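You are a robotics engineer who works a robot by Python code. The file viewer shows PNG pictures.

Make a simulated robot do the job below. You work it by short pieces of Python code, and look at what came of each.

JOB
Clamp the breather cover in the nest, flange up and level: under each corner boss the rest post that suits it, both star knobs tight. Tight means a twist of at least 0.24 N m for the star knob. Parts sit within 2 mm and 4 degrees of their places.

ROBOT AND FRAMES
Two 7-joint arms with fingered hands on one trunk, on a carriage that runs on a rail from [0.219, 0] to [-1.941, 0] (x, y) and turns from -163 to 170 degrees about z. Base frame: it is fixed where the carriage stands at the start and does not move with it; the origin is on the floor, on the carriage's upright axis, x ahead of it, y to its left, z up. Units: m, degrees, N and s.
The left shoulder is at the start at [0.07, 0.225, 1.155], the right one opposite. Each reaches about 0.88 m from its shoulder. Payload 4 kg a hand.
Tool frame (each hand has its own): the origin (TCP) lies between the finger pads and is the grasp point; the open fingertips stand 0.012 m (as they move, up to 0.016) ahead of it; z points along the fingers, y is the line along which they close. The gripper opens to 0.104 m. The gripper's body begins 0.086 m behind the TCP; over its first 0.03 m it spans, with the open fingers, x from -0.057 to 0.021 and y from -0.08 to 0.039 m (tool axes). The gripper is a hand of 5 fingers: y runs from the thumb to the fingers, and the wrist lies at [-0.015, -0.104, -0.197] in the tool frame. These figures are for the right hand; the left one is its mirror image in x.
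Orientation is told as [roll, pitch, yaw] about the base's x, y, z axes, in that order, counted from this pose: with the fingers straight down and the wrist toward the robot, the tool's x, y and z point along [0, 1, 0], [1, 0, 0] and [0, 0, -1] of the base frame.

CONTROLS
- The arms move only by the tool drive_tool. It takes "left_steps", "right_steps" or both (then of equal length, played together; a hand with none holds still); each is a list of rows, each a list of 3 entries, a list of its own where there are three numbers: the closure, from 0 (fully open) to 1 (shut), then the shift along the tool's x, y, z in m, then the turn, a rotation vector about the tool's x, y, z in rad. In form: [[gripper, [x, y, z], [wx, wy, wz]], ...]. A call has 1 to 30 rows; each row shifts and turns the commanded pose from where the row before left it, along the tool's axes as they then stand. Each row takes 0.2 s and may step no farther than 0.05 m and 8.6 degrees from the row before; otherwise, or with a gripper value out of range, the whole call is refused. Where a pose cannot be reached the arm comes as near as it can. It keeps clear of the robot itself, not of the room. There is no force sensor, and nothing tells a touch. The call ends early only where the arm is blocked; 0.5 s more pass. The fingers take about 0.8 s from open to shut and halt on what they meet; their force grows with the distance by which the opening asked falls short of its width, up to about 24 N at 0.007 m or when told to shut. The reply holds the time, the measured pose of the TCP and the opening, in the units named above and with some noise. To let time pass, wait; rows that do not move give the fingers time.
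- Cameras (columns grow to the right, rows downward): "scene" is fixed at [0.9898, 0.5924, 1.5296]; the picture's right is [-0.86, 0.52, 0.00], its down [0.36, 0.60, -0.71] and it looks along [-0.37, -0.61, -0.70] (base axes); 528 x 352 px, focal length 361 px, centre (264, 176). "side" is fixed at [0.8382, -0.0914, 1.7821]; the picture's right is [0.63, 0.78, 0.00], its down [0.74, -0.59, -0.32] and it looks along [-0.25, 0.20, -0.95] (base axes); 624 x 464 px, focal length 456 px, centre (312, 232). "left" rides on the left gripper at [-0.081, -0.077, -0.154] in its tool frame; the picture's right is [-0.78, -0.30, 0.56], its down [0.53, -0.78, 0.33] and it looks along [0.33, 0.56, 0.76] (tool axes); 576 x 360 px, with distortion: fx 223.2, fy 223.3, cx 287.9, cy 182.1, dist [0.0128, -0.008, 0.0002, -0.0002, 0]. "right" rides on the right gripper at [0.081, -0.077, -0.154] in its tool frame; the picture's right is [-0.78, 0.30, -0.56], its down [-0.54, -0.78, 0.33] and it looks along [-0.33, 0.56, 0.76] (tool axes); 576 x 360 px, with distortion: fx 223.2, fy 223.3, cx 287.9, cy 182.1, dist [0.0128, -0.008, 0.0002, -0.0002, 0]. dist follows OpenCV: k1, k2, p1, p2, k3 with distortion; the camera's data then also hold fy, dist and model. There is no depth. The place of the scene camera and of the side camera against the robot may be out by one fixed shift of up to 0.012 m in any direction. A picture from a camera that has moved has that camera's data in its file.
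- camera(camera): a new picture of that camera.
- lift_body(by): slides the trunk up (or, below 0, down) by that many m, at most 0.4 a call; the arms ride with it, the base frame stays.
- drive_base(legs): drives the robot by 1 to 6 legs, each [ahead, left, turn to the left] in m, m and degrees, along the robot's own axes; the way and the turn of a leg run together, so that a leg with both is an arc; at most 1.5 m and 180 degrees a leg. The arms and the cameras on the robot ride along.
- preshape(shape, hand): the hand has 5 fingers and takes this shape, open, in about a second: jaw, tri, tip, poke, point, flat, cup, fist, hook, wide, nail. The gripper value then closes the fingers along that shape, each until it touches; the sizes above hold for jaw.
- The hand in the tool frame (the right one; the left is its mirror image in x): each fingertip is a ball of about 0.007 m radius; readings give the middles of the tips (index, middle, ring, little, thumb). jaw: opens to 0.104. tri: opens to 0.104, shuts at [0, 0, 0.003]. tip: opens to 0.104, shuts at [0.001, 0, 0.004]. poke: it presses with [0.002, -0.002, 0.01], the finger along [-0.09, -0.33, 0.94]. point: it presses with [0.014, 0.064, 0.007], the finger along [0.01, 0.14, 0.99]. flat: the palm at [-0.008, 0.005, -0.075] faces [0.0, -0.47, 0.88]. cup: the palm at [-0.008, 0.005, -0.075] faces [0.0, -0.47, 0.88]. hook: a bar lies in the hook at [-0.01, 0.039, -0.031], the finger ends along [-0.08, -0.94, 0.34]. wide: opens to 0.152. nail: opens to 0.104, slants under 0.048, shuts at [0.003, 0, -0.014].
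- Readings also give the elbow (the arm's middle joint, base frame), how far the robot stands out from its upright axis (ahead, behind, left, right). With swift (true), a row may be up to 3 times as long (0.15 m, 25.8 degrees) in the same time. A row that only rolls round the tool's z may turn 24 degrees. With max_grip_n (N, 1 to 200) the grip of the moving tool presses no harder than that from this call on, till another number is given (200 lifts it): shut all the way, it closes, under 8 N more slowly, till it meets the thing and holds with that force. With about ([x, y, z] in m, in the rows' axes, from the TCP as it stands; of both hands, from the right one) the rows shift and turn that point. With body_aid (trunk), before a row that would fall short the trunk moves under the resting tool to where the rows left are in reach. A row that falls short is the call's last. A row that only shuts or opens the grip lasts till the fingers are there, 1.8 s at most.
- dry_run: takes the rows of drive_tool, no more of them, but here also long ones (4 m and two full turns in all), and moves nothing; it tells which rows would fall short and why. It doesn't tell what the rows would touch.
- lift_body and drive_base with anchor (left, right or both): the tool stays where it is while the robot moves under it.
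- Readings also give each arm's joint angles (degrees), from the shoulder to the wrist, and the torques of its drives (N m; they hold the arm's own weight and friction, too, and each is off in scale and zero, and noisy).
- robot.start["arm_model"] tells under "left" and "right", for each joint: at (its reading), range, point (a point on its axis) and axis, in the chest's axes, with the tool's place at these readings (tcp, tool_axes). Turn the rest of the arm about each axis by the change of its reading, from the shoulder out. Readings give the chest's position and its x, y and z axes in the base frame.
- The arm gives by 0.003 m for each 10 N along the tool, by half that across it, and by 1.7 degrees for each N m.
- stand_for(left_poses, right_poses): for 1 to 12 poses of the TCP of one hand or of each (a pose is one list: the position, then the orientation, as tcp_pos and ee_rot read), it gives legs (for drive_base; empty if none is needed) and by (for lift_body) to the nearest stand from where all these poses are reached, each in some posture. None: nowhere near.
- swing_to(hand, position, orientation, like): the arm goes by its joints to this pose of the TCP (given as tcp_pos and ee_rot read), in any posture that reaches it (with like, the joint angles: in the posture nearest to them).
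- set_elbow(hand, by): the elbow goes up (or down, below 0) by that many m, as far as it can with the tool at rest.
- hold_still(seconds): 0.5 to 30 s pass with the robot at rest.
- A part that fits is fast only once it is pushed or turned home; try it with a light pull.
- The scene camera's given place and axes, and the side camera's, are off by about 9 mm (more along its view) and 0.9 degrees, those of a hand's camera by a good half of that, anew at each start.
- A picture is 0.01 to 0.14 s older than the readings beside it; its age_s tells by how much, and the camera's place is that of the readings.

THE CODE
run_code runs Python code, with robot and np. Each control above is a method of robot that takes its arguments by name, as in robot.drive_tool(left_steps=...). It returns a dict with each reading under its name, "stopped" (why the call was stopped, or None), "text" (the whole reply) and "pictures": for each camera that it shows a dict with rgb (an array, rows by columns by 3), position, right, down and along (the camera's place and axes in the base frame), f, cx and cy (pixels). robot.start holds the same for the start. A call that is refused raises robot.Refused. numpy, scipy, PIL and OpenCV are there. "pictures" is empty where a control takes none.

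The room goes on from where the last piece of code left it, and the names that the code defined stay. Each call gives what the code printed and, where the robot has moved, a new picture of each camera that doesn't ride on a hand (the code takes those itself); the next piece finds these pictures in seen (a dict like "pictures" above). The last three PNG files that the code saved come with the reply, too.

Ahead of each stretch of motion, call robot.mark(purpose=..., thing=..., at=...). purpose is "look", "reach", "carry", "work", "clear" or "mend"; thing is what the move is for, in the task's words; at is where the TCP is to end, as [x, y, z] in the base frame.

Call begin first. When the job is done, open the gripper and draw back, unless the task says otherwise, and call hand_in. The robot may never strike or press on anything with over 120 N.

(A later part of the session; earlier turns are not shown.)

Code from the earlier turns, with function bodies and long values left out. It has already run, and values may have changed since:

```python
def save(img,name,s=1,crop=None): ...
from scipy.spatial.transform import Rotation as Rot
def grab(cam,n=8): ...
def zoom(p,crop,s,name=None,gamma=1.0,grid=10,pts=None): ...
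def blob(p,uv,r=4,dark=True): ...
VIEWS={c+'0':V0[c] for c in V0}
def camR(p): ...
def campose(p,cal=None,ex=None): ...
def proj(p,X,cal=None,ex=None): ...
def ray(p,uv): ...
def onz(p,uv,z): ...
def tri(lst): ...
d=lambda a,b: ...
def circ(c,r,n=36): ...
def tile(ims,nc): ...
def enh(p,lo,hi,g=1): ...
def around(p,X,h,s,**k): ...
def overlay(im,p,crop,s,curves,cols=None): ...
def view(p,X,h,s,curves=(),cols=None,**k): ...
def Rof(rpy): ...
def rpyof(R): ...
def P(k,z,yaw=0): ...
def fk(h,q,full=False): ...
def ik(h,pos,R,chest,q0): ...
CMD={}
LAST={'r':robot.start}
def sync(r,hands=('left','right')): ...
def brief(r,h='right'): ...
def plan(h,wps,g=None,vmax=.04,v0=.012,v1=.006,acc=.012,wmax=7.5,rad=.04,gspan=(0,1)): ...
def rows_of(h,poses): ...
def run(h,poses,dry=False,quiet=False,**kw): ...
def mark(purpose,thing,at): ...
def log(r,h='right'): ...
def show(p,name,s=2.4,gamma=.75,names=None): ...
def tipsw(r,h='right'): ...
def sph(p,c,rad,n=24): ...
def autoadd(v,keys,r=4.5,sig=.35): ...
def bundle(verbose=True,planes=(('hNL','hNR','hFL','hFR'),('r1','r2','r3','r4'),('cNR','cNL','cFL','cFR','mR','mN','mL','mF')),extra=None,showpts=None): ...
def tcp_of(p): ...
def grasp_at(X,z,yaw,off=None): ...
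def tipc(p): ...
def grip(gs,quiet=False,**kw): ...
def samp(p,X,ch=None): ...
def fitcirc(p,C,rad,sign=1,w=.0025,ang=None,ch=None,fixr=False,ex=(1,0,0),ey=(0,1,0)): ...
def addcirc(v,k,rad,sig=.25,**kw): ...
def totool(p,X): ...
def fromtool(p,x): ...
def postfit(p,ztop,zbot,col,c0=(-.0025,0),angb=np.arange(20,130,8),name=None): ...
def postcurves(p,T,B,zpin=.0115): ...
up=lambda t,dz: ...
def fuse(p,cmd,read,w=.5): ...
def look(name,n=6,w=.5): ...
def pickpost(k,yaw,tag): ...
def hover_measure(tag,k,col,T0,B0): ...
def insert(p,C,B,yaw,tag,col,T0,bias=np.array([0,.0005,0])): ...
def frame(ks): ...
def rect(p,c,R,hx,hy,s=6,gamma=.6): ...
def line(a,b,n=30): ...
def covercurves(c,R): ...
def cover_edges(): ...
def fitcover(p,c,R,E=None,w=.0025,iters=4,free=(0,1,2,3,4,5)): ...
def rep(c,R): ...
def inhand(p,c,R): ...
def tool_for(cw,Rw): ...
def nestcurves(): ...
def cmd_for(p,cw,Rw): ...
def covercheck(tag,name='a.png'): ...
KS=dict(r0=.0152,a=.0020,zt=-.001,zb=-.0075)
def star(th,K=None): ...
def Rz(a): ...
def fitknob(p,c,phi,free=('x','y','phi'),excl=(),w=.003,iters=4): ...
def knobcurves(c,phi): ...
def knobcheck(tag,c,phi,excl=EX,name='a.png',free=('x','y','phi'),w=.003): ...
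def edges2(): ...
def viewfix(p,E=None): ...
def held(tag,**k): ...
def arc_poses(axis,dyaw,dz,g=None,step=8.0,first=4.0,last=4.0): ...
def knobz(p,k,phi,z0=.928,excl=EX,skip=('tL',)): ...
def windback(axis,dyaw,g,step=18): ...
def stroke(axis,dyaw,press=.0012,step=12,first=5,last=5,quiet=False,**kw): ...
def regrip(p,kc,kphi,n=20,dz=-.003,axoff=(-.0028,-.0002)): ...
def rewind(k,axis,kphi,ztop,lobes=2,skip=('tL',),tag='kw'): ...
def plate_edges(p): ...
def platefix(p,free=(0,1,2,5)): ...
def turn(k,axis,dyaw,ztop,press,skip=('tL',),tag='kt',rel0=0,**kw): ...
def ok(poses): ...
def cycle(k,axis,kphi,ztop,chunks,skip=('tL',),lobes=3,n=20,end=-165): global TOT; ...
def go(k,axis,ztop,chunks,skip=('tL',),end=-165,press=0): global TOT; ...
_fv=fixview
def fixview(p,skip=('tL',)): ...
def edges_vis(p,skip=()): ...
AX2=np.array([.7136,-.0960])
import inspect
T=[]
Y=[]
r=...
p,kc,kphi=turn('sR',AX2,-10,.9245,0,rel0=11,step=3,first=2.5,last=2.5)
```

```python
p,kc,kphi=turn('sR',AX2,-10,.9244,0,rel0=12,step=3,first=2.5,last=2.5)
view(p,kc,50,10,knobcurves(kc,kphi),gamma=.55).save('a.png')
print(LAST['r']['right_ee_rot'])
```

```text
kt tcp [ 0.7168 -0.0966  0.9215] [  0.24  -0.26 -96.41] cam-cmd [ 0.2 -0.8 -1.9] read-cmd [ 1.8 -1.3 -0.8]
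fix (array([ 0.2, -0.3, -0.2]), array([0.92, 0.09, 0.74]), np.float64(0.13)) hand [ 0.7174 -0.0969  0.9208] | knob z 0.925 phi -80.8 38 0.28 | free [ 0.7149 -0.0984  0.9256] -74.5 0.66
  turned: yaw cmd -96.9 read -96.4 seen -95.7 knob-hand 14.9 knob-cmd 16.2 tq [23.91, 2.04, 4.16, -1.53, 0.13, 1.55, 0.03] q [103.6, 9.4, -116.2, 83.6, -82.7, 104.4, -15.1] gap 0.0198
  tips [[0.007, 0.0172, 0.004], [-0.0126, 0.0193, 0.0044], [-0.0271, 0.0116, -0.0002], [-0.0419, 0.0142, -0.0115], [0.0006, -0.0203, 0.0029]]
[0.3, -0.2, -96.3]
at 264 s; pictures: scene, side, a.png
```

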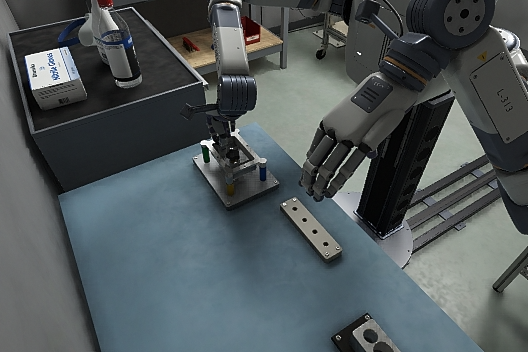

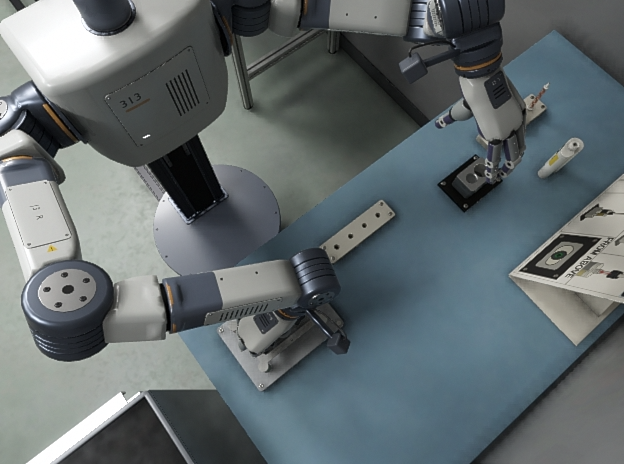

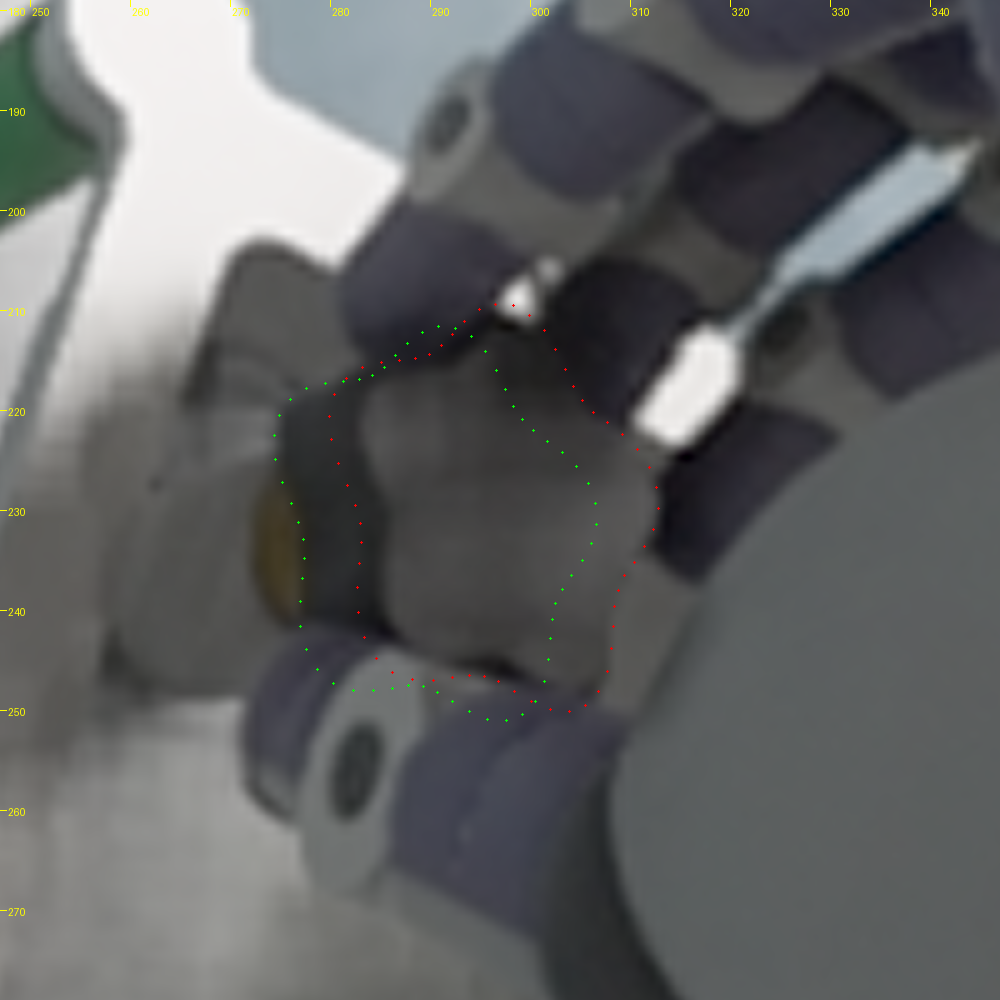

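```python
T=[];Y=[];P_=[];Q_=[]
for i in range(3):
    r=robot.hold_still(seconds=0.5); T.append(r['right_joint torques']); Y.append(r['right_ee_rot']); P_.append(r['right_tcp_pos']); Q_.append(r['right_joint angles'])
LAST['r']=r
np.set_printoptions(suppress=True)
print(np.array(T)); print(np.array(Y), rpyof(CMD['right']['R'])); print(np.array(P_),CMD['right']['p']); print(r['right_fingertips'], r['right_finger_gap'])
LOAD=dict(T=np.mean(T,0),Y=np.mean(Y,0),P=np.mean(P_,0),Q=np.mean(Q_,0))
p=look('kt3'); kc,kphi=knobz(p,'sR',-81,z0=.9244); print(p['yawv'])
view(p,kc,50,10,knobcurves(kc,kphi),gamma=.55).save('a.png')
am=robot.start['arm_model']['right']; print(am)
```

```text
[[24.06  1.89  4.24 -1.3   0.15  1.59  0.09]
 [24.28  2.18  4.37 -1.22  0.18  1.55  0.07]
 [24.57  2.    4.57 -1.31  0.15  1.51  0.04]]
[[  0.2  -0.2 -96.5]
 [  0.2  -0.2 -96.5]
 [  0.2  -0.2 -96.5]] [  0.           0.         -96.91965756]
[[ 0.7181 -0.0973  0.9213]
 [ 0.7181 -0.0973  0.9213]
 [ 0.7181 -0.0973  0.9213]] [ 0.71621721 -0.09601543  0.9221    ]
[[0.007, 0.0172, 0.004], [-0.0126, 0.0193, 0.0044], [-0.0271, 0.0116, -0.0002], [-0.0419, 0.0142, -0.0115], [0.0006, -0.0203, 0.0029]] 0.0198
kt3 tcp [ 0.7168 -0.0966  0.9215] [  0.27  -0.3  -96.48] cam-cmd [ 0.3 -0.8 -1.9] read-cmd [ 1.9 -1.3 -0.8]
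fix (array([ 0.3, -0.6, -1.4]), array([-0.09,  0.63,  0.11]), np.float64(0.13)) hand [ 0.7173 -0.0971  0.9199] | knob z 0.9244 phi -82.2 37 0.23 | free [ 0.7194 -0.095   0.9332] -83.6 0.56
-96.36565673899932
{'at': [95.66, 34.41, -62.8, 94.1, -115.09, 99.16, -128.55], 'range': [[-66.0, 170.0], [-23.0, 147.0], [-147.0, 147.0], [2.0, 144.0], [-164.0, 164.0], [-115.0, 115.0], [-172.0, 172.0]], 'point': [[0.07, -0.155, 0.0], [0.07, -0.225, 0.0], [0.1537, -0.2826, 0.0083], [0.3582, -0.4024, 0.0378], [0.4157, -0.3336, 0.0911], [0.5017, -0.1655, 0.1993], [0.5348, -0.1655, 0.1554]], 'axis': [[0.0, -1.0, 0.0], [0.0987, 0.0, -0.9951], [0.821, -0.565, 0.0814], [-0.3448, -0.3772, 0.8596], [0.3952, 0.7723, 0.4974], [-0.6249, 0.6229, -0.4707], [0.6018, 0.0002, -0.7986]], 'slides': [False, False, False, False, False, False, False], 'tcp': [0.6061, -0.1505, 0.002], 'tool_axes': [[-0.0005, 1.0, -0.0001], [1.0, 0.0005, 0.0], [0.0, -0.0001, -1.0]]}
at 266 s; pictures: scene, side, a.png
```

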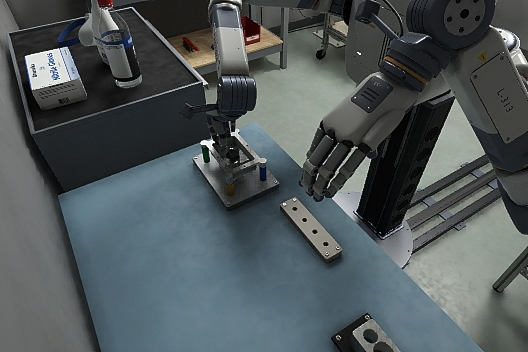

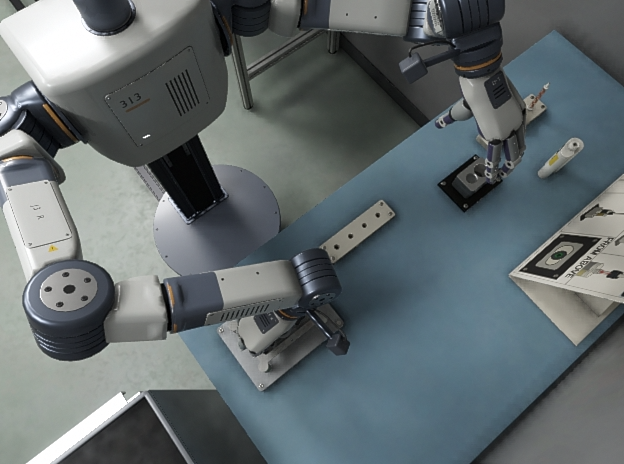

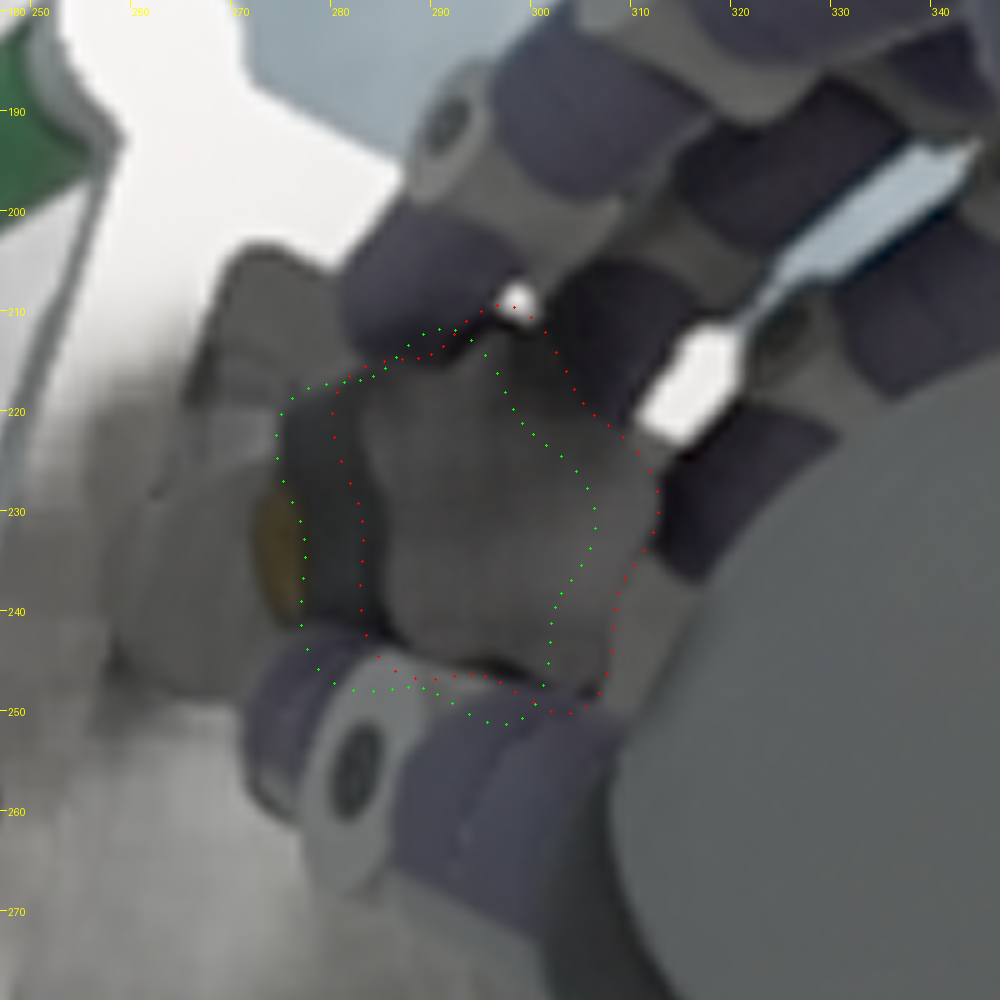

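```python
p,kc,kphi=turn('sR',AX2,-6,.9244,0,rel0=14,step=2.5,first=2,last=2)
view(p,kc,50,10,knobcurves(kc,kphi),gamma=.55).save('a.png')
print(LAST['r']['right_ee_rot'],LAST['r']['right_tcp_pos'],CMD['right']['p'])
```

```text
kt tcp [ 0.7167 -0.0968  0.9215] [   0.07   -0.08 -102.32] cam-cmd [ 0.1 -0.4 -1.8] read-cmd [ 1.9 -1.4 -0.8]
fix (array([ 0.5, -0.5, -0.6]), array([0.  , 0.  , 0.72]), np.float64(0.16)) hand [ 0.7177 -0.097   0.9208] | knob z 0.9247 phi -85.4 41 0.38 | free [ 0.7139 -0.096   0.9252] -86.6 0.25
  turned: yaw cmd -102.9 read -102.3 seen -101.6 knob-hand 16.2 knob-cmd 17.6 tq [23.83, 0.92, 4.82, -1.08, 0.54, 1.65, 0.09] q [102.9, 9.0, -115.7, 80.8, -80.0, 105.8, -11.5] gap 0.0198
  tips [[0.0073, 0.0157, 0.0044], [-0.0111, 0.0188, 0.0046], [-0.0271, 0.0116, -0.0002], [-0.0419, 0.0142, -0.0115], [0.0006, -0.0203, 0.0029]]
[0.1, -0.1, -102.4] [0.7181, -0.0977, 0.9213] [ 0.71620126 -0.09628891  0.9221    ]
at 266 s; pictures: scene, side, a.png
```

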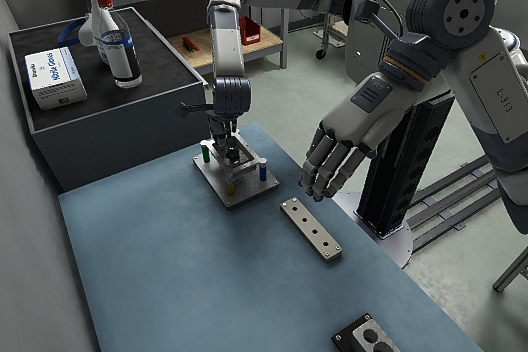

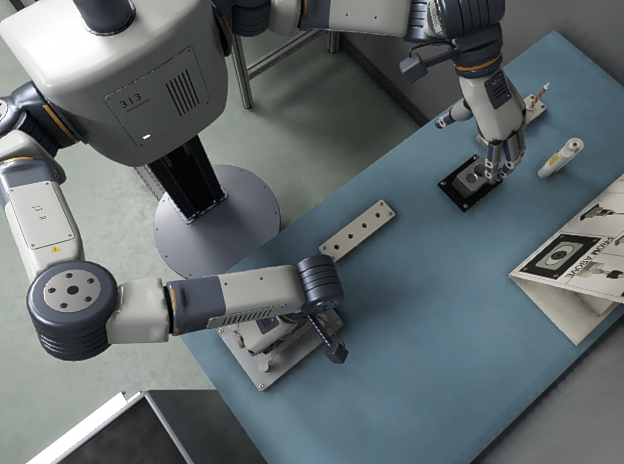

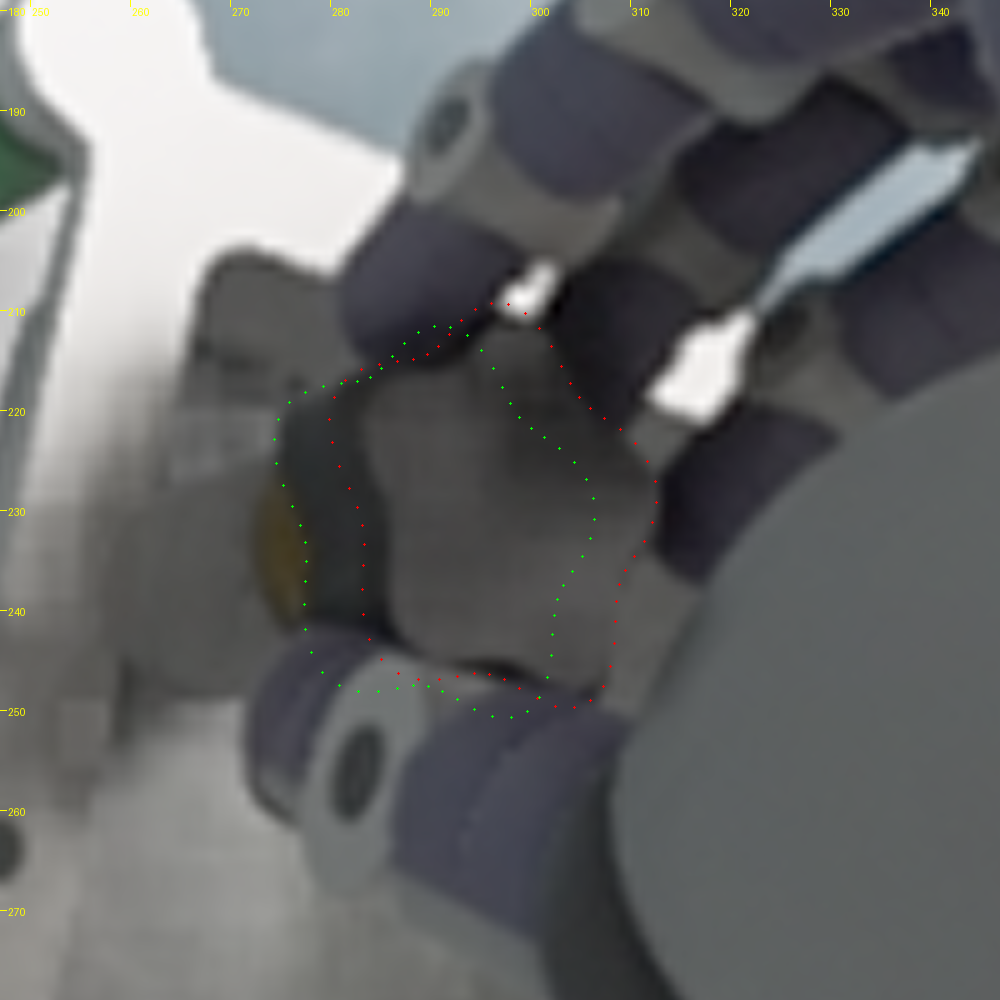

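```python
L0=LAST['r']
mark('clear','star knob',up(CMD['right']['p'],.05))
r=grip([.55],quiet=True)
print('loaded  ',L0['right_ee_rot'],L0['right_tcp_pos'],L0['right_joint torques'])
print('unloaded',r['right_ee_rot'],r['right_tcp_pos'],r['right_joint torques'],r['right_finger_gap'],r['right_fingertips'])
p=look('kR'); kc,kphi=knobz(p,'sR',-85,z0=.9244,excl=()); print(p['yawv'])
view(p,kc,50,10,knobcurves(kc,kphi),gamma=.55).save('a.png')
```

```text
loaded   [0.1, -0.1, -102.4] [0.7181, -0.0977, 0.9213] [23.83, 0.92, 4.82, -1.08, 0.54, 1.65, 0.09]
unloaded [-0.1, -0.1, -103.0] [0.7159, -0.0983, 0.9213] [25.74, 0.14, 5.79, -1.46, -0.23, 0.85, -0.22] 0.0467 [[0.0057, 0.0308, 0.0043], [-0.0114, 0.0312, 0.0033], [-0.0282, 0.0306, -0.0002], [-0.0426, 0.0326, -0.0125], [0.0006, -0.0325, 0.0027]]
kR tcp [ 0.7161 -0.0972  0.9217] [   0.08   -0.17 -103.02] cam-cmd [-0.2 -1.6 -0.8] read-cmd [-0.3 -2.  -0.8]
fix (array([ 0.1, -0.5, -0.8]), array([0.  , 0.  , 0.21]), np.float64(0.14)) hand [ 0.7163 -0.0976  0.9209] | knob z 0.9245 phi -86.6 83 0.22 | free [ 0.714  -0.0965  0.925 ] -86.5 0.18
-102.81187636164083
at 268 s; pictures: scene, side, a.png
```

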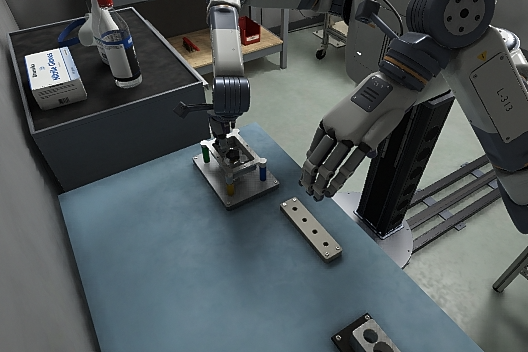

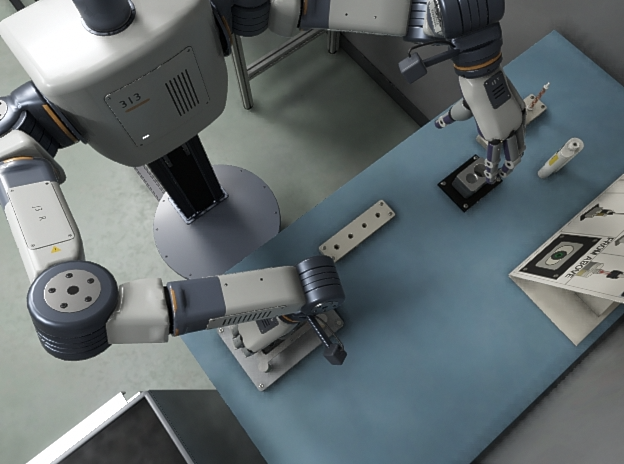

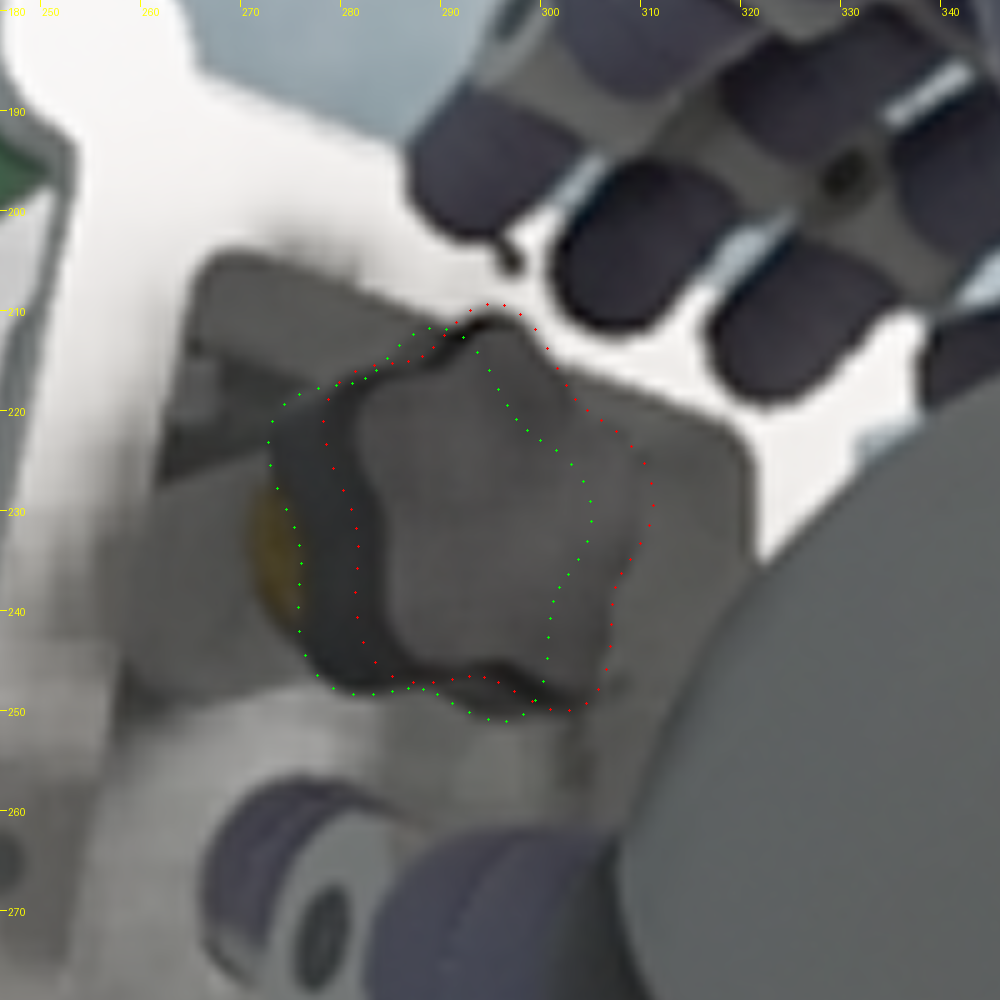

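```python
U0=r
def fk(q):
    am=robot.start['arm_model']['right']; Rm=np.eye(3); t=np.zeros(3); P=[];A=[]
    for i in range(7):
        pt=Rm@np.array(am['point'][i])+t; ax=Rm@np.array(am['axis'][i]); P.append(pt);A.append(ax)
        Q=Rot.from_rotvec(ax*np.radians(q[i]-am['at'][i])).as_matrix(); t=Q@(t-pt)+pt; Rm=Q@Rm
    return np.array(P),np.array(A),Rm@np.array(am['tcp'])+t
P,A,tc=fk(U0['right_joint angles']); ch=np.array(U0['chest position']); print(tc+ch,U0['right_tcp_pos'])
stud=tc+np.array([.7139-.7163,-.0966+.0976,-.002])
J=np.array([np.r_[np.cross(A[i],stud-P[i]),A[i]] for i in range(7)])
print(np.round(J,3))
sig=np.array([.6,.6,.5,.4,.12,.12,.06])
for nm,Lq in (('last',np.array(L0['right_joint torques'])),('hold',LOAD['T'])):
    d=Lq-np.array(U0['right_joint torques'])
    for pri in (None,np.array([20,20,20,.3,.3,5])):
        M=J/sig[:,None]; b=d/sig
        if pri is not None: M=np.vstack([M,np.diag(1/pri)]); b=np.r_[b,np.zeros(6)]
        w=np.linalg.lstsq(M,b,rcond=None)[0]; C=np.linalg.inv(M.T@M)
        print(nm,np.round(w,2),'sd',np.round(np.sqrt(np.diag(C)),2),'res',np.round(J@w-d,2))
```

```text
[ 0.71556755 -0.09866402  0.92102188] [0.7159, -0.0983, 0.9213]
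[[ 0.239  0.     0.462  0.    -1.     0.   ]
 [ 0.124 -0.398  0.028  0.222  0.    -0.975]
 [ 0.01   0.331  0.195  0.963 -0.156  0.219]
 [-0.276  0.076 -0.077 -0.134  0.428  0.894]
 [-0.207  0.081 -0.031  0.386  0.853 -0.351]
 [-0.086 -0.182  0.101 -0.922  0.37  -0.115]
 [ 0.034 -0.018  0.007 -0.137 -0.589 -0.796]]
last [-2.7  -1.28 -1.6  -0.35  0.24 -0.61] sd [2.   1.83 1.09 0.43 0.41 0.21] res [ 0.29 -0.14 -0.3  -0.    0.01 -0.01 -0.  ]
last [-3.69 -2.29 -1.27 -0.1   0.03 -0.51] sd [1.12 1.07 0.99 0.22 0.22 0.13] res [ 0.4   0.12 -0.29  0.13  0.02 -0.03 -0.  ]
hold [-2.94 -4.51 -1.41  0.25 -0.12 -0.35] sd [2.   1.83 1.09 0.43 0.41 0.21] res [ 0.2  -0.1  -0.21 -0.    0.01 -0.01 -0.  ]
hold [-2.33 -3.81 -1.63  0.08  0.   -0.4 ] sd [1.12 1.07 0.99 0.22 0.22 0.13] res [ 0.13 -0.29 -0.22 -0.07  0.01  0.    0.  ]
at 268 s; pictures: none, as the robot has not moved
```

```python
c=CMD['right']; yaw0=rpyof(c['R'])[2]
END=np.array([.64,-.15,1.06])
poses=plan('right',[(up(c['p'],.05),[0,0,yaw0]),(END,[0,0,-10])],g=0.0,gspan=(.4,1.0))
for q,Q,g in poses: print(np.round(q,4),round(rpyof(Q)[2],1),round(g,2))
print(ok(poses))
```

```text
[ 0.7162 -0.0963  0.9337] -102.9 0.55
[ 0.7153 -0.0969  0.9568] -102.9 0.55
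[ 0.7088 -0.1015  0.9757] -99.6 0.55
[ 0.7051 -0.1041  0.9824] -92.3 0.55
[ 0.7007 -0.1072  0.9891] -85.1 0.55
[ 0.6955 -0.1109  0.9958] -77.8 0.55
[ 0.6897 -0.115   1.0027] -70.6 0.54
[ 0.6837 -0.1192  1.0096] -63.3 0.49
[ 0.6778 -0.1234  1.0164] -56.1 0.43
[ 0.6718 -0.1276  1.0233] -48.8 0.38
[ 0.6659 -0.1318  1.0301] -41.6 0.32
[ 0.6599 -0.136   1.037 ] -34.3 0.27
[ 0.654  -0.1401  1.0439] -27.0 0.22
[ 0.648  -0.1443  1.0507] -19.8 0.16
[ 0.6436 -0.1475  1.0559] -14.4 0.11
[ 0.6409 -0.1494  1.059 ] -11.1 0.05
[ 0.64 -0.15  1.06] -10.0 0.0
True
at 268 s; pictures: scene, side
```

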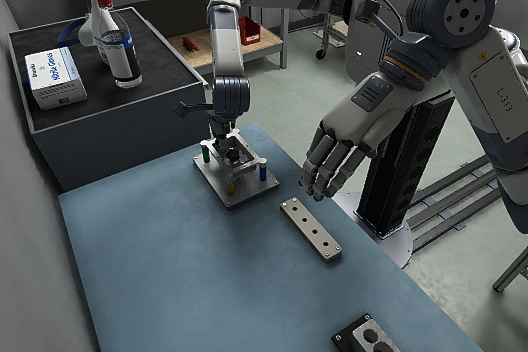

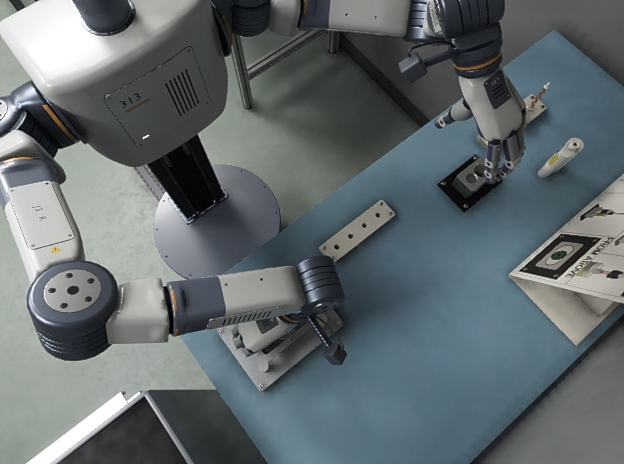

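```python
mark('clear','star knob',END)
r=run('right',poses)
p=look('fin')
from PIL import Image
Image.fromarray(np.clip(p['rgb'],0,255).astype(np.uint8)).resize((1152,720),Image.LANCZOS).save('a.png')
view(p,np.array([.70,-.065,.89]),75,7,[],gamma=.7).save('b.png')
```

```text
t 271.2 stopped None tcp [0.6402, -0.1527, 1.0596] [0.2, -0.2, -10.2] gap 0.1026 cmd [ 0.64 -0.15  1.06] [  0.   0. -10.]
 q [131.6, 44.5, -115.2, 131.5, -102.4, 77.6, -83.6] tq [16.77, -2.7, 5.9, -2.79, -0.95, 0.01, -0.21] elbow [0.4473, -0.4524, 1.3228] chest [0.1815, 0.0004, 1.1608]
 tips [[0.0062, 0.0578, 0.0025], [-0.0111, 0.0591, 0.0038], [-0.0284, 0.0586, 0.0001], [-0.0428, 0.0571, -0.0193], [-0.0007, -0.0588, 0.0023]]
fin tcp [ 0.6402 -0.1508  1.0597] [  0.13  -0.3  -10.1 ] cam-cmd [ 0.8 -0.4 -0.9] read-cmd [ 0.2 -2.7 -0.4]
(p, c, R, E=None, w=0.0025, iters=4, free=(0, 1, 2, 3, 4, 5))
(p, X, h, s, curves=(), cols=None, **k)
at 271 s; pictures: scene, side, a.png, b.png
```

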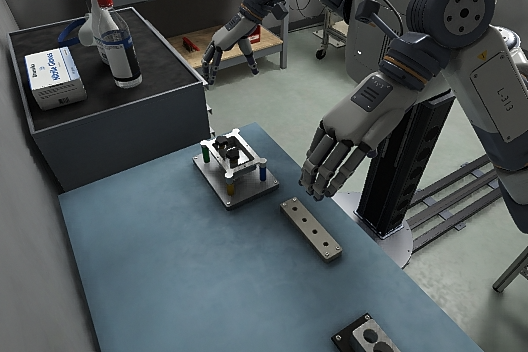

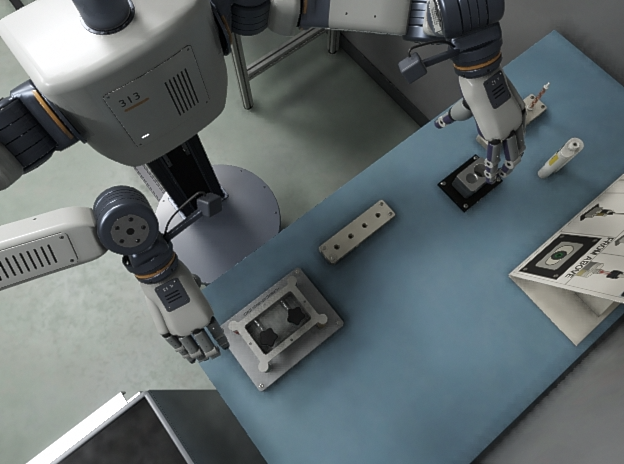

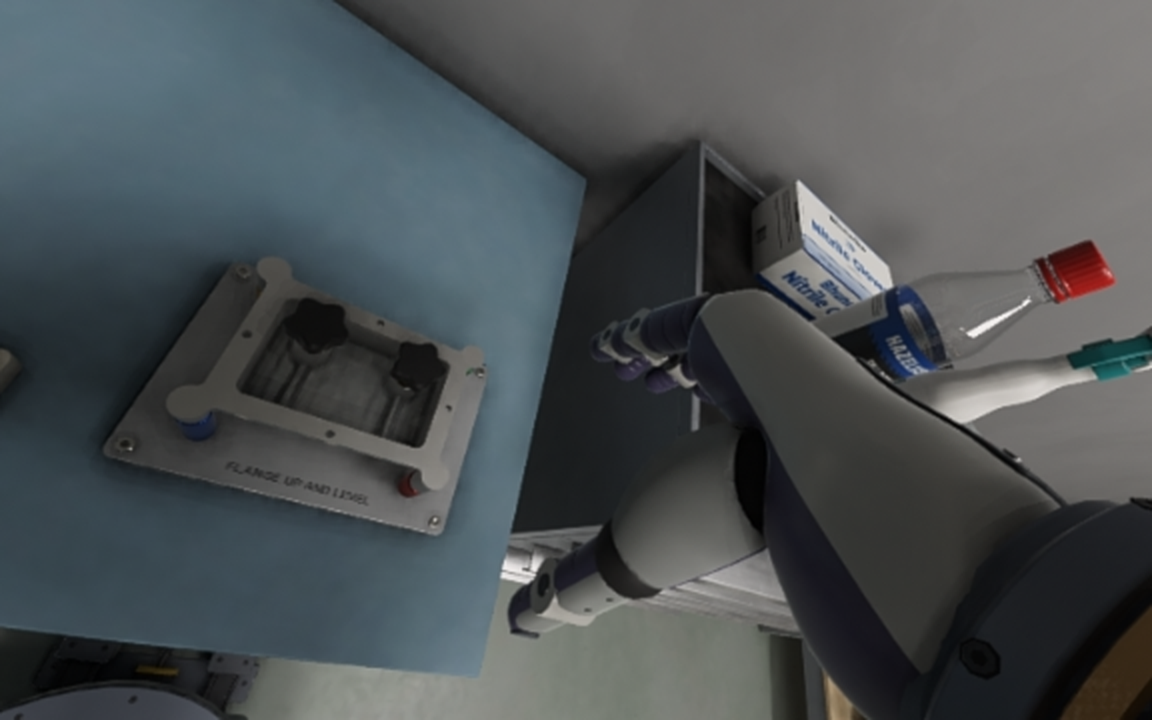

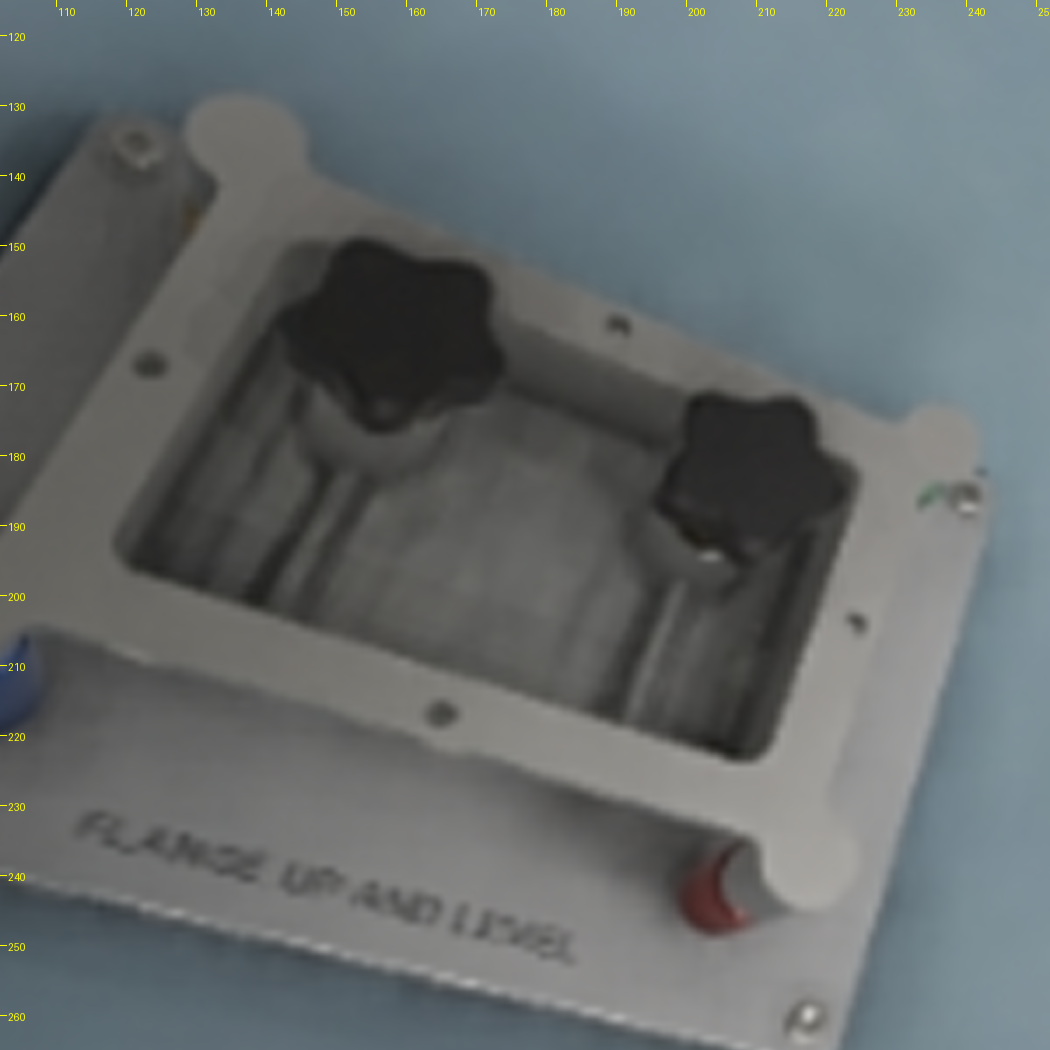

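```python
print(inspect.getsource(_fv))
cur=[]
for k,ph in (('sL',-95.8),('sR',-86.6)):
    kc,kp=knobz(p,k,ph,z0=.9245,excl=(),skip=()); cur+=knobcurves(kc,kp)
view(p,np.array([.71,-.065,.91]),50,10,cur,gamma=.6).save('a.png')
try:
    print(fitcover(p,np.array([.6993,-.065,.9005]),np.eye(3)))
except Exception as e: print('fitcover',e)
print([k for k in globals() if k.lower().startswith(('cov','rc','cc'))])
s0=robot.start['pictures']; 
a=np.hstack([s0['scene']['rgb'],robot.camera(camera='scene')['pictures']['scene']['rgb']]); Image.fromarray(a.astype(np.uint8)).resize((a.shape[1]*3//2,a.shape[0]*3//2),Image.LANCZOS).save('b.png')
a=np.hstack([s0['side']['rgb'],robot.camera(camera='side')['pictures']['side']['rgb']]); Image.fromarray(a.astype(np.uint8)).save('c.png')
```

```text
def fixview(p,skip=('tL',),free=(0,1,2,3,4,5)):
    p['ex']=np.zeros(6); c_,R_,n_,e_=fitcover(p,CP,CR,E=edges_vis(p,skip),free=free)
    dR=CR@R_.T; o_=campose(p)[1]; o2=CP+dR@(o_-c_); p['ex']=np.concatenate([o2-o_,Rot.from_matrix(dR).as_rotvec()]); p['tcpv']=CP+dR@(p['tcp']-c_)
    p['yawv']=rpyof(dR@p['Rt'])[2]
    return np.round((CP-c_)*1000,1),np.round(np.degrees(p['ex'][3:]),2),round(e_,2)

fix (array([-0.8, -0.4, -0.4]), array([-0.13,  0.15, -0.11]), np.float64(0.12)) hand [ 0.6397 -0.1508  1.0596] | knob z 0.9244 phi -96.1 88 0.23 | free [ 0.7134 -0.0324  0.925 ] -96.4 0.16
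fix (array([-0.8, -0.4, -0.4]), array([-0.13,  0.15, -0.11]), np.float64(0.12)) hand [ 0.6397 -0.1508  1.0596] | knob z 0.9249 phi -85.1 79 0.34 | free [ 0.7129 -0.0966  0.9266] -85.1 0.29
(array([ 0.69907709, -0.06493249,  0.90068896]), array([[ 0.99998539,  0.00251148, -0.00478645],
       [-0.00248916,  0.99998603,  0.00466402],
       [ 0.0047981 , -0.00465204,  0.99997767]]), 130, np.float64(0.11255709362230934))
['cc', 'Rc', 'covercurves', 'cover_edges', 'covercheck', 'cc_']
at 271 s; pictures: a.png, b.png, c.png
```

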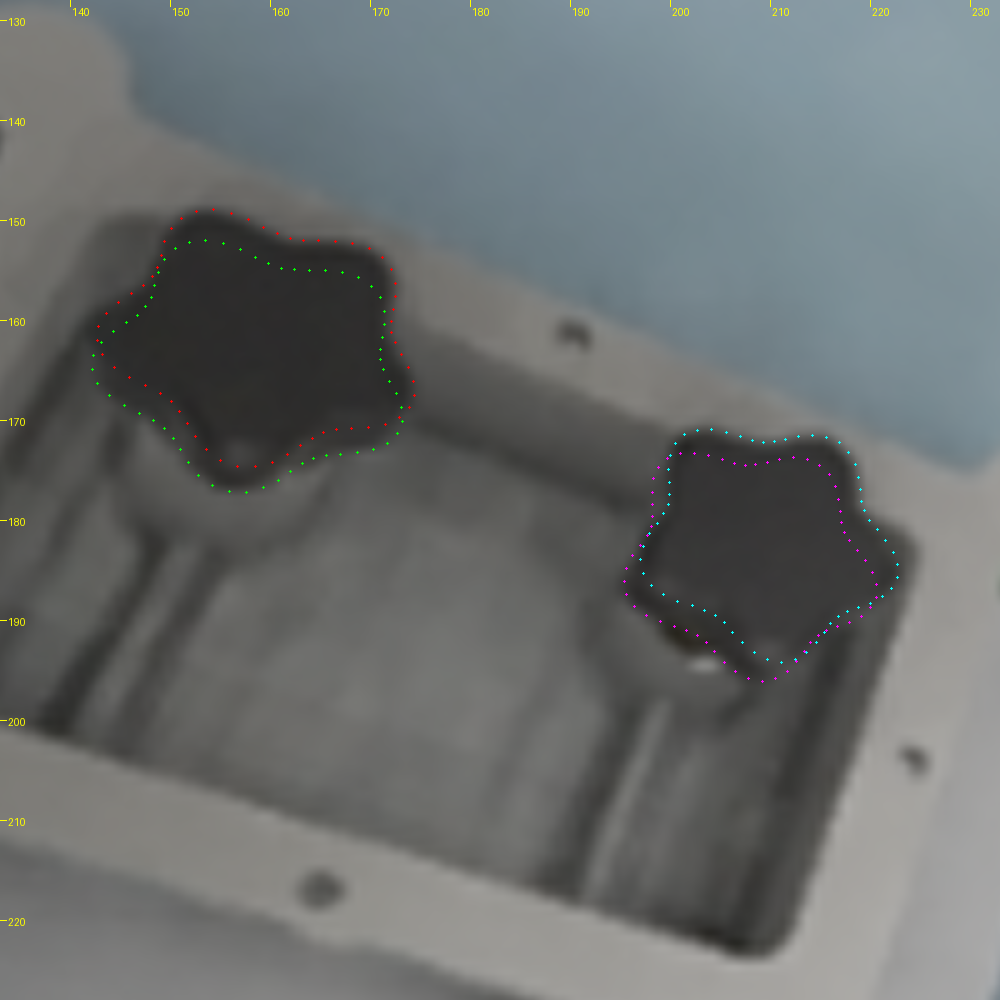

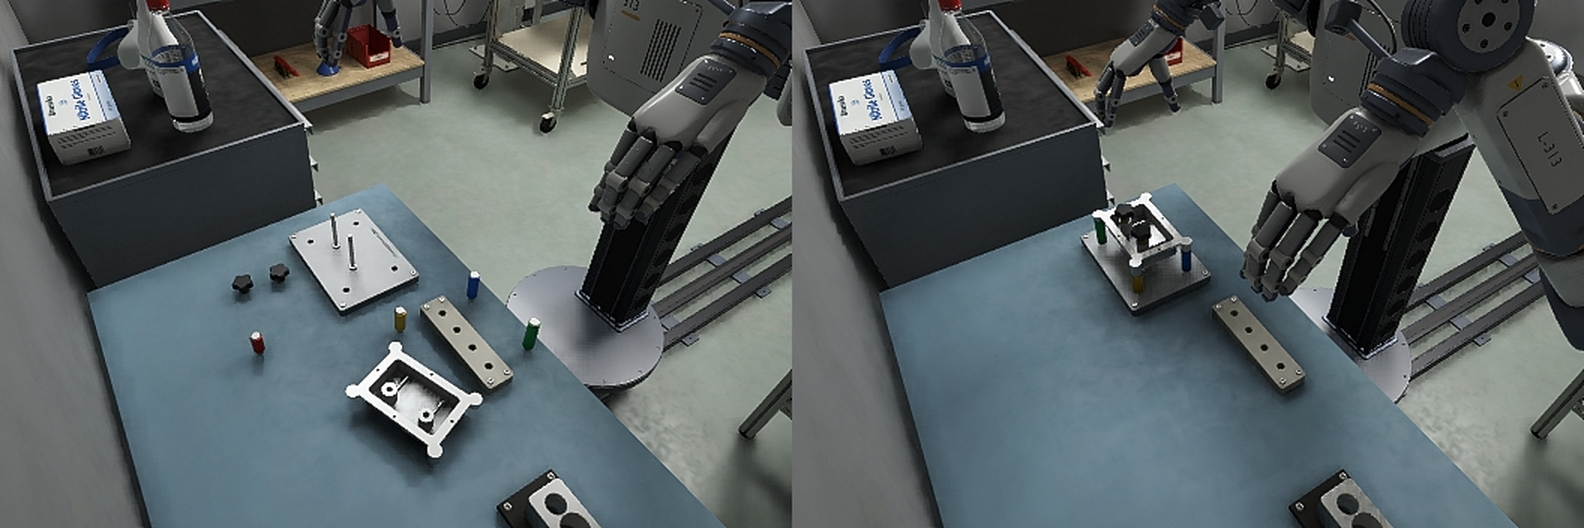

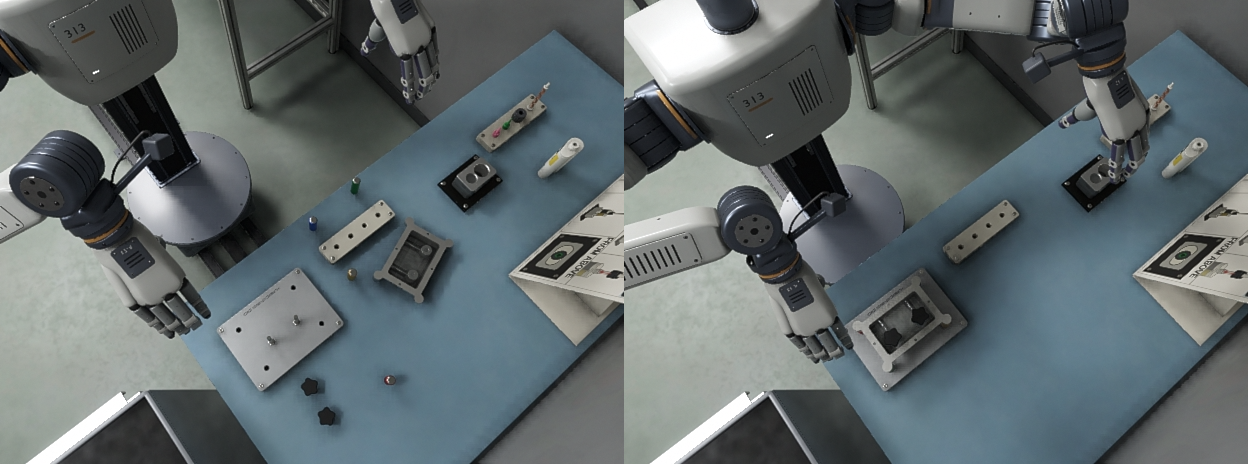

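Request:
hand_in()

```text
Handed in.
```

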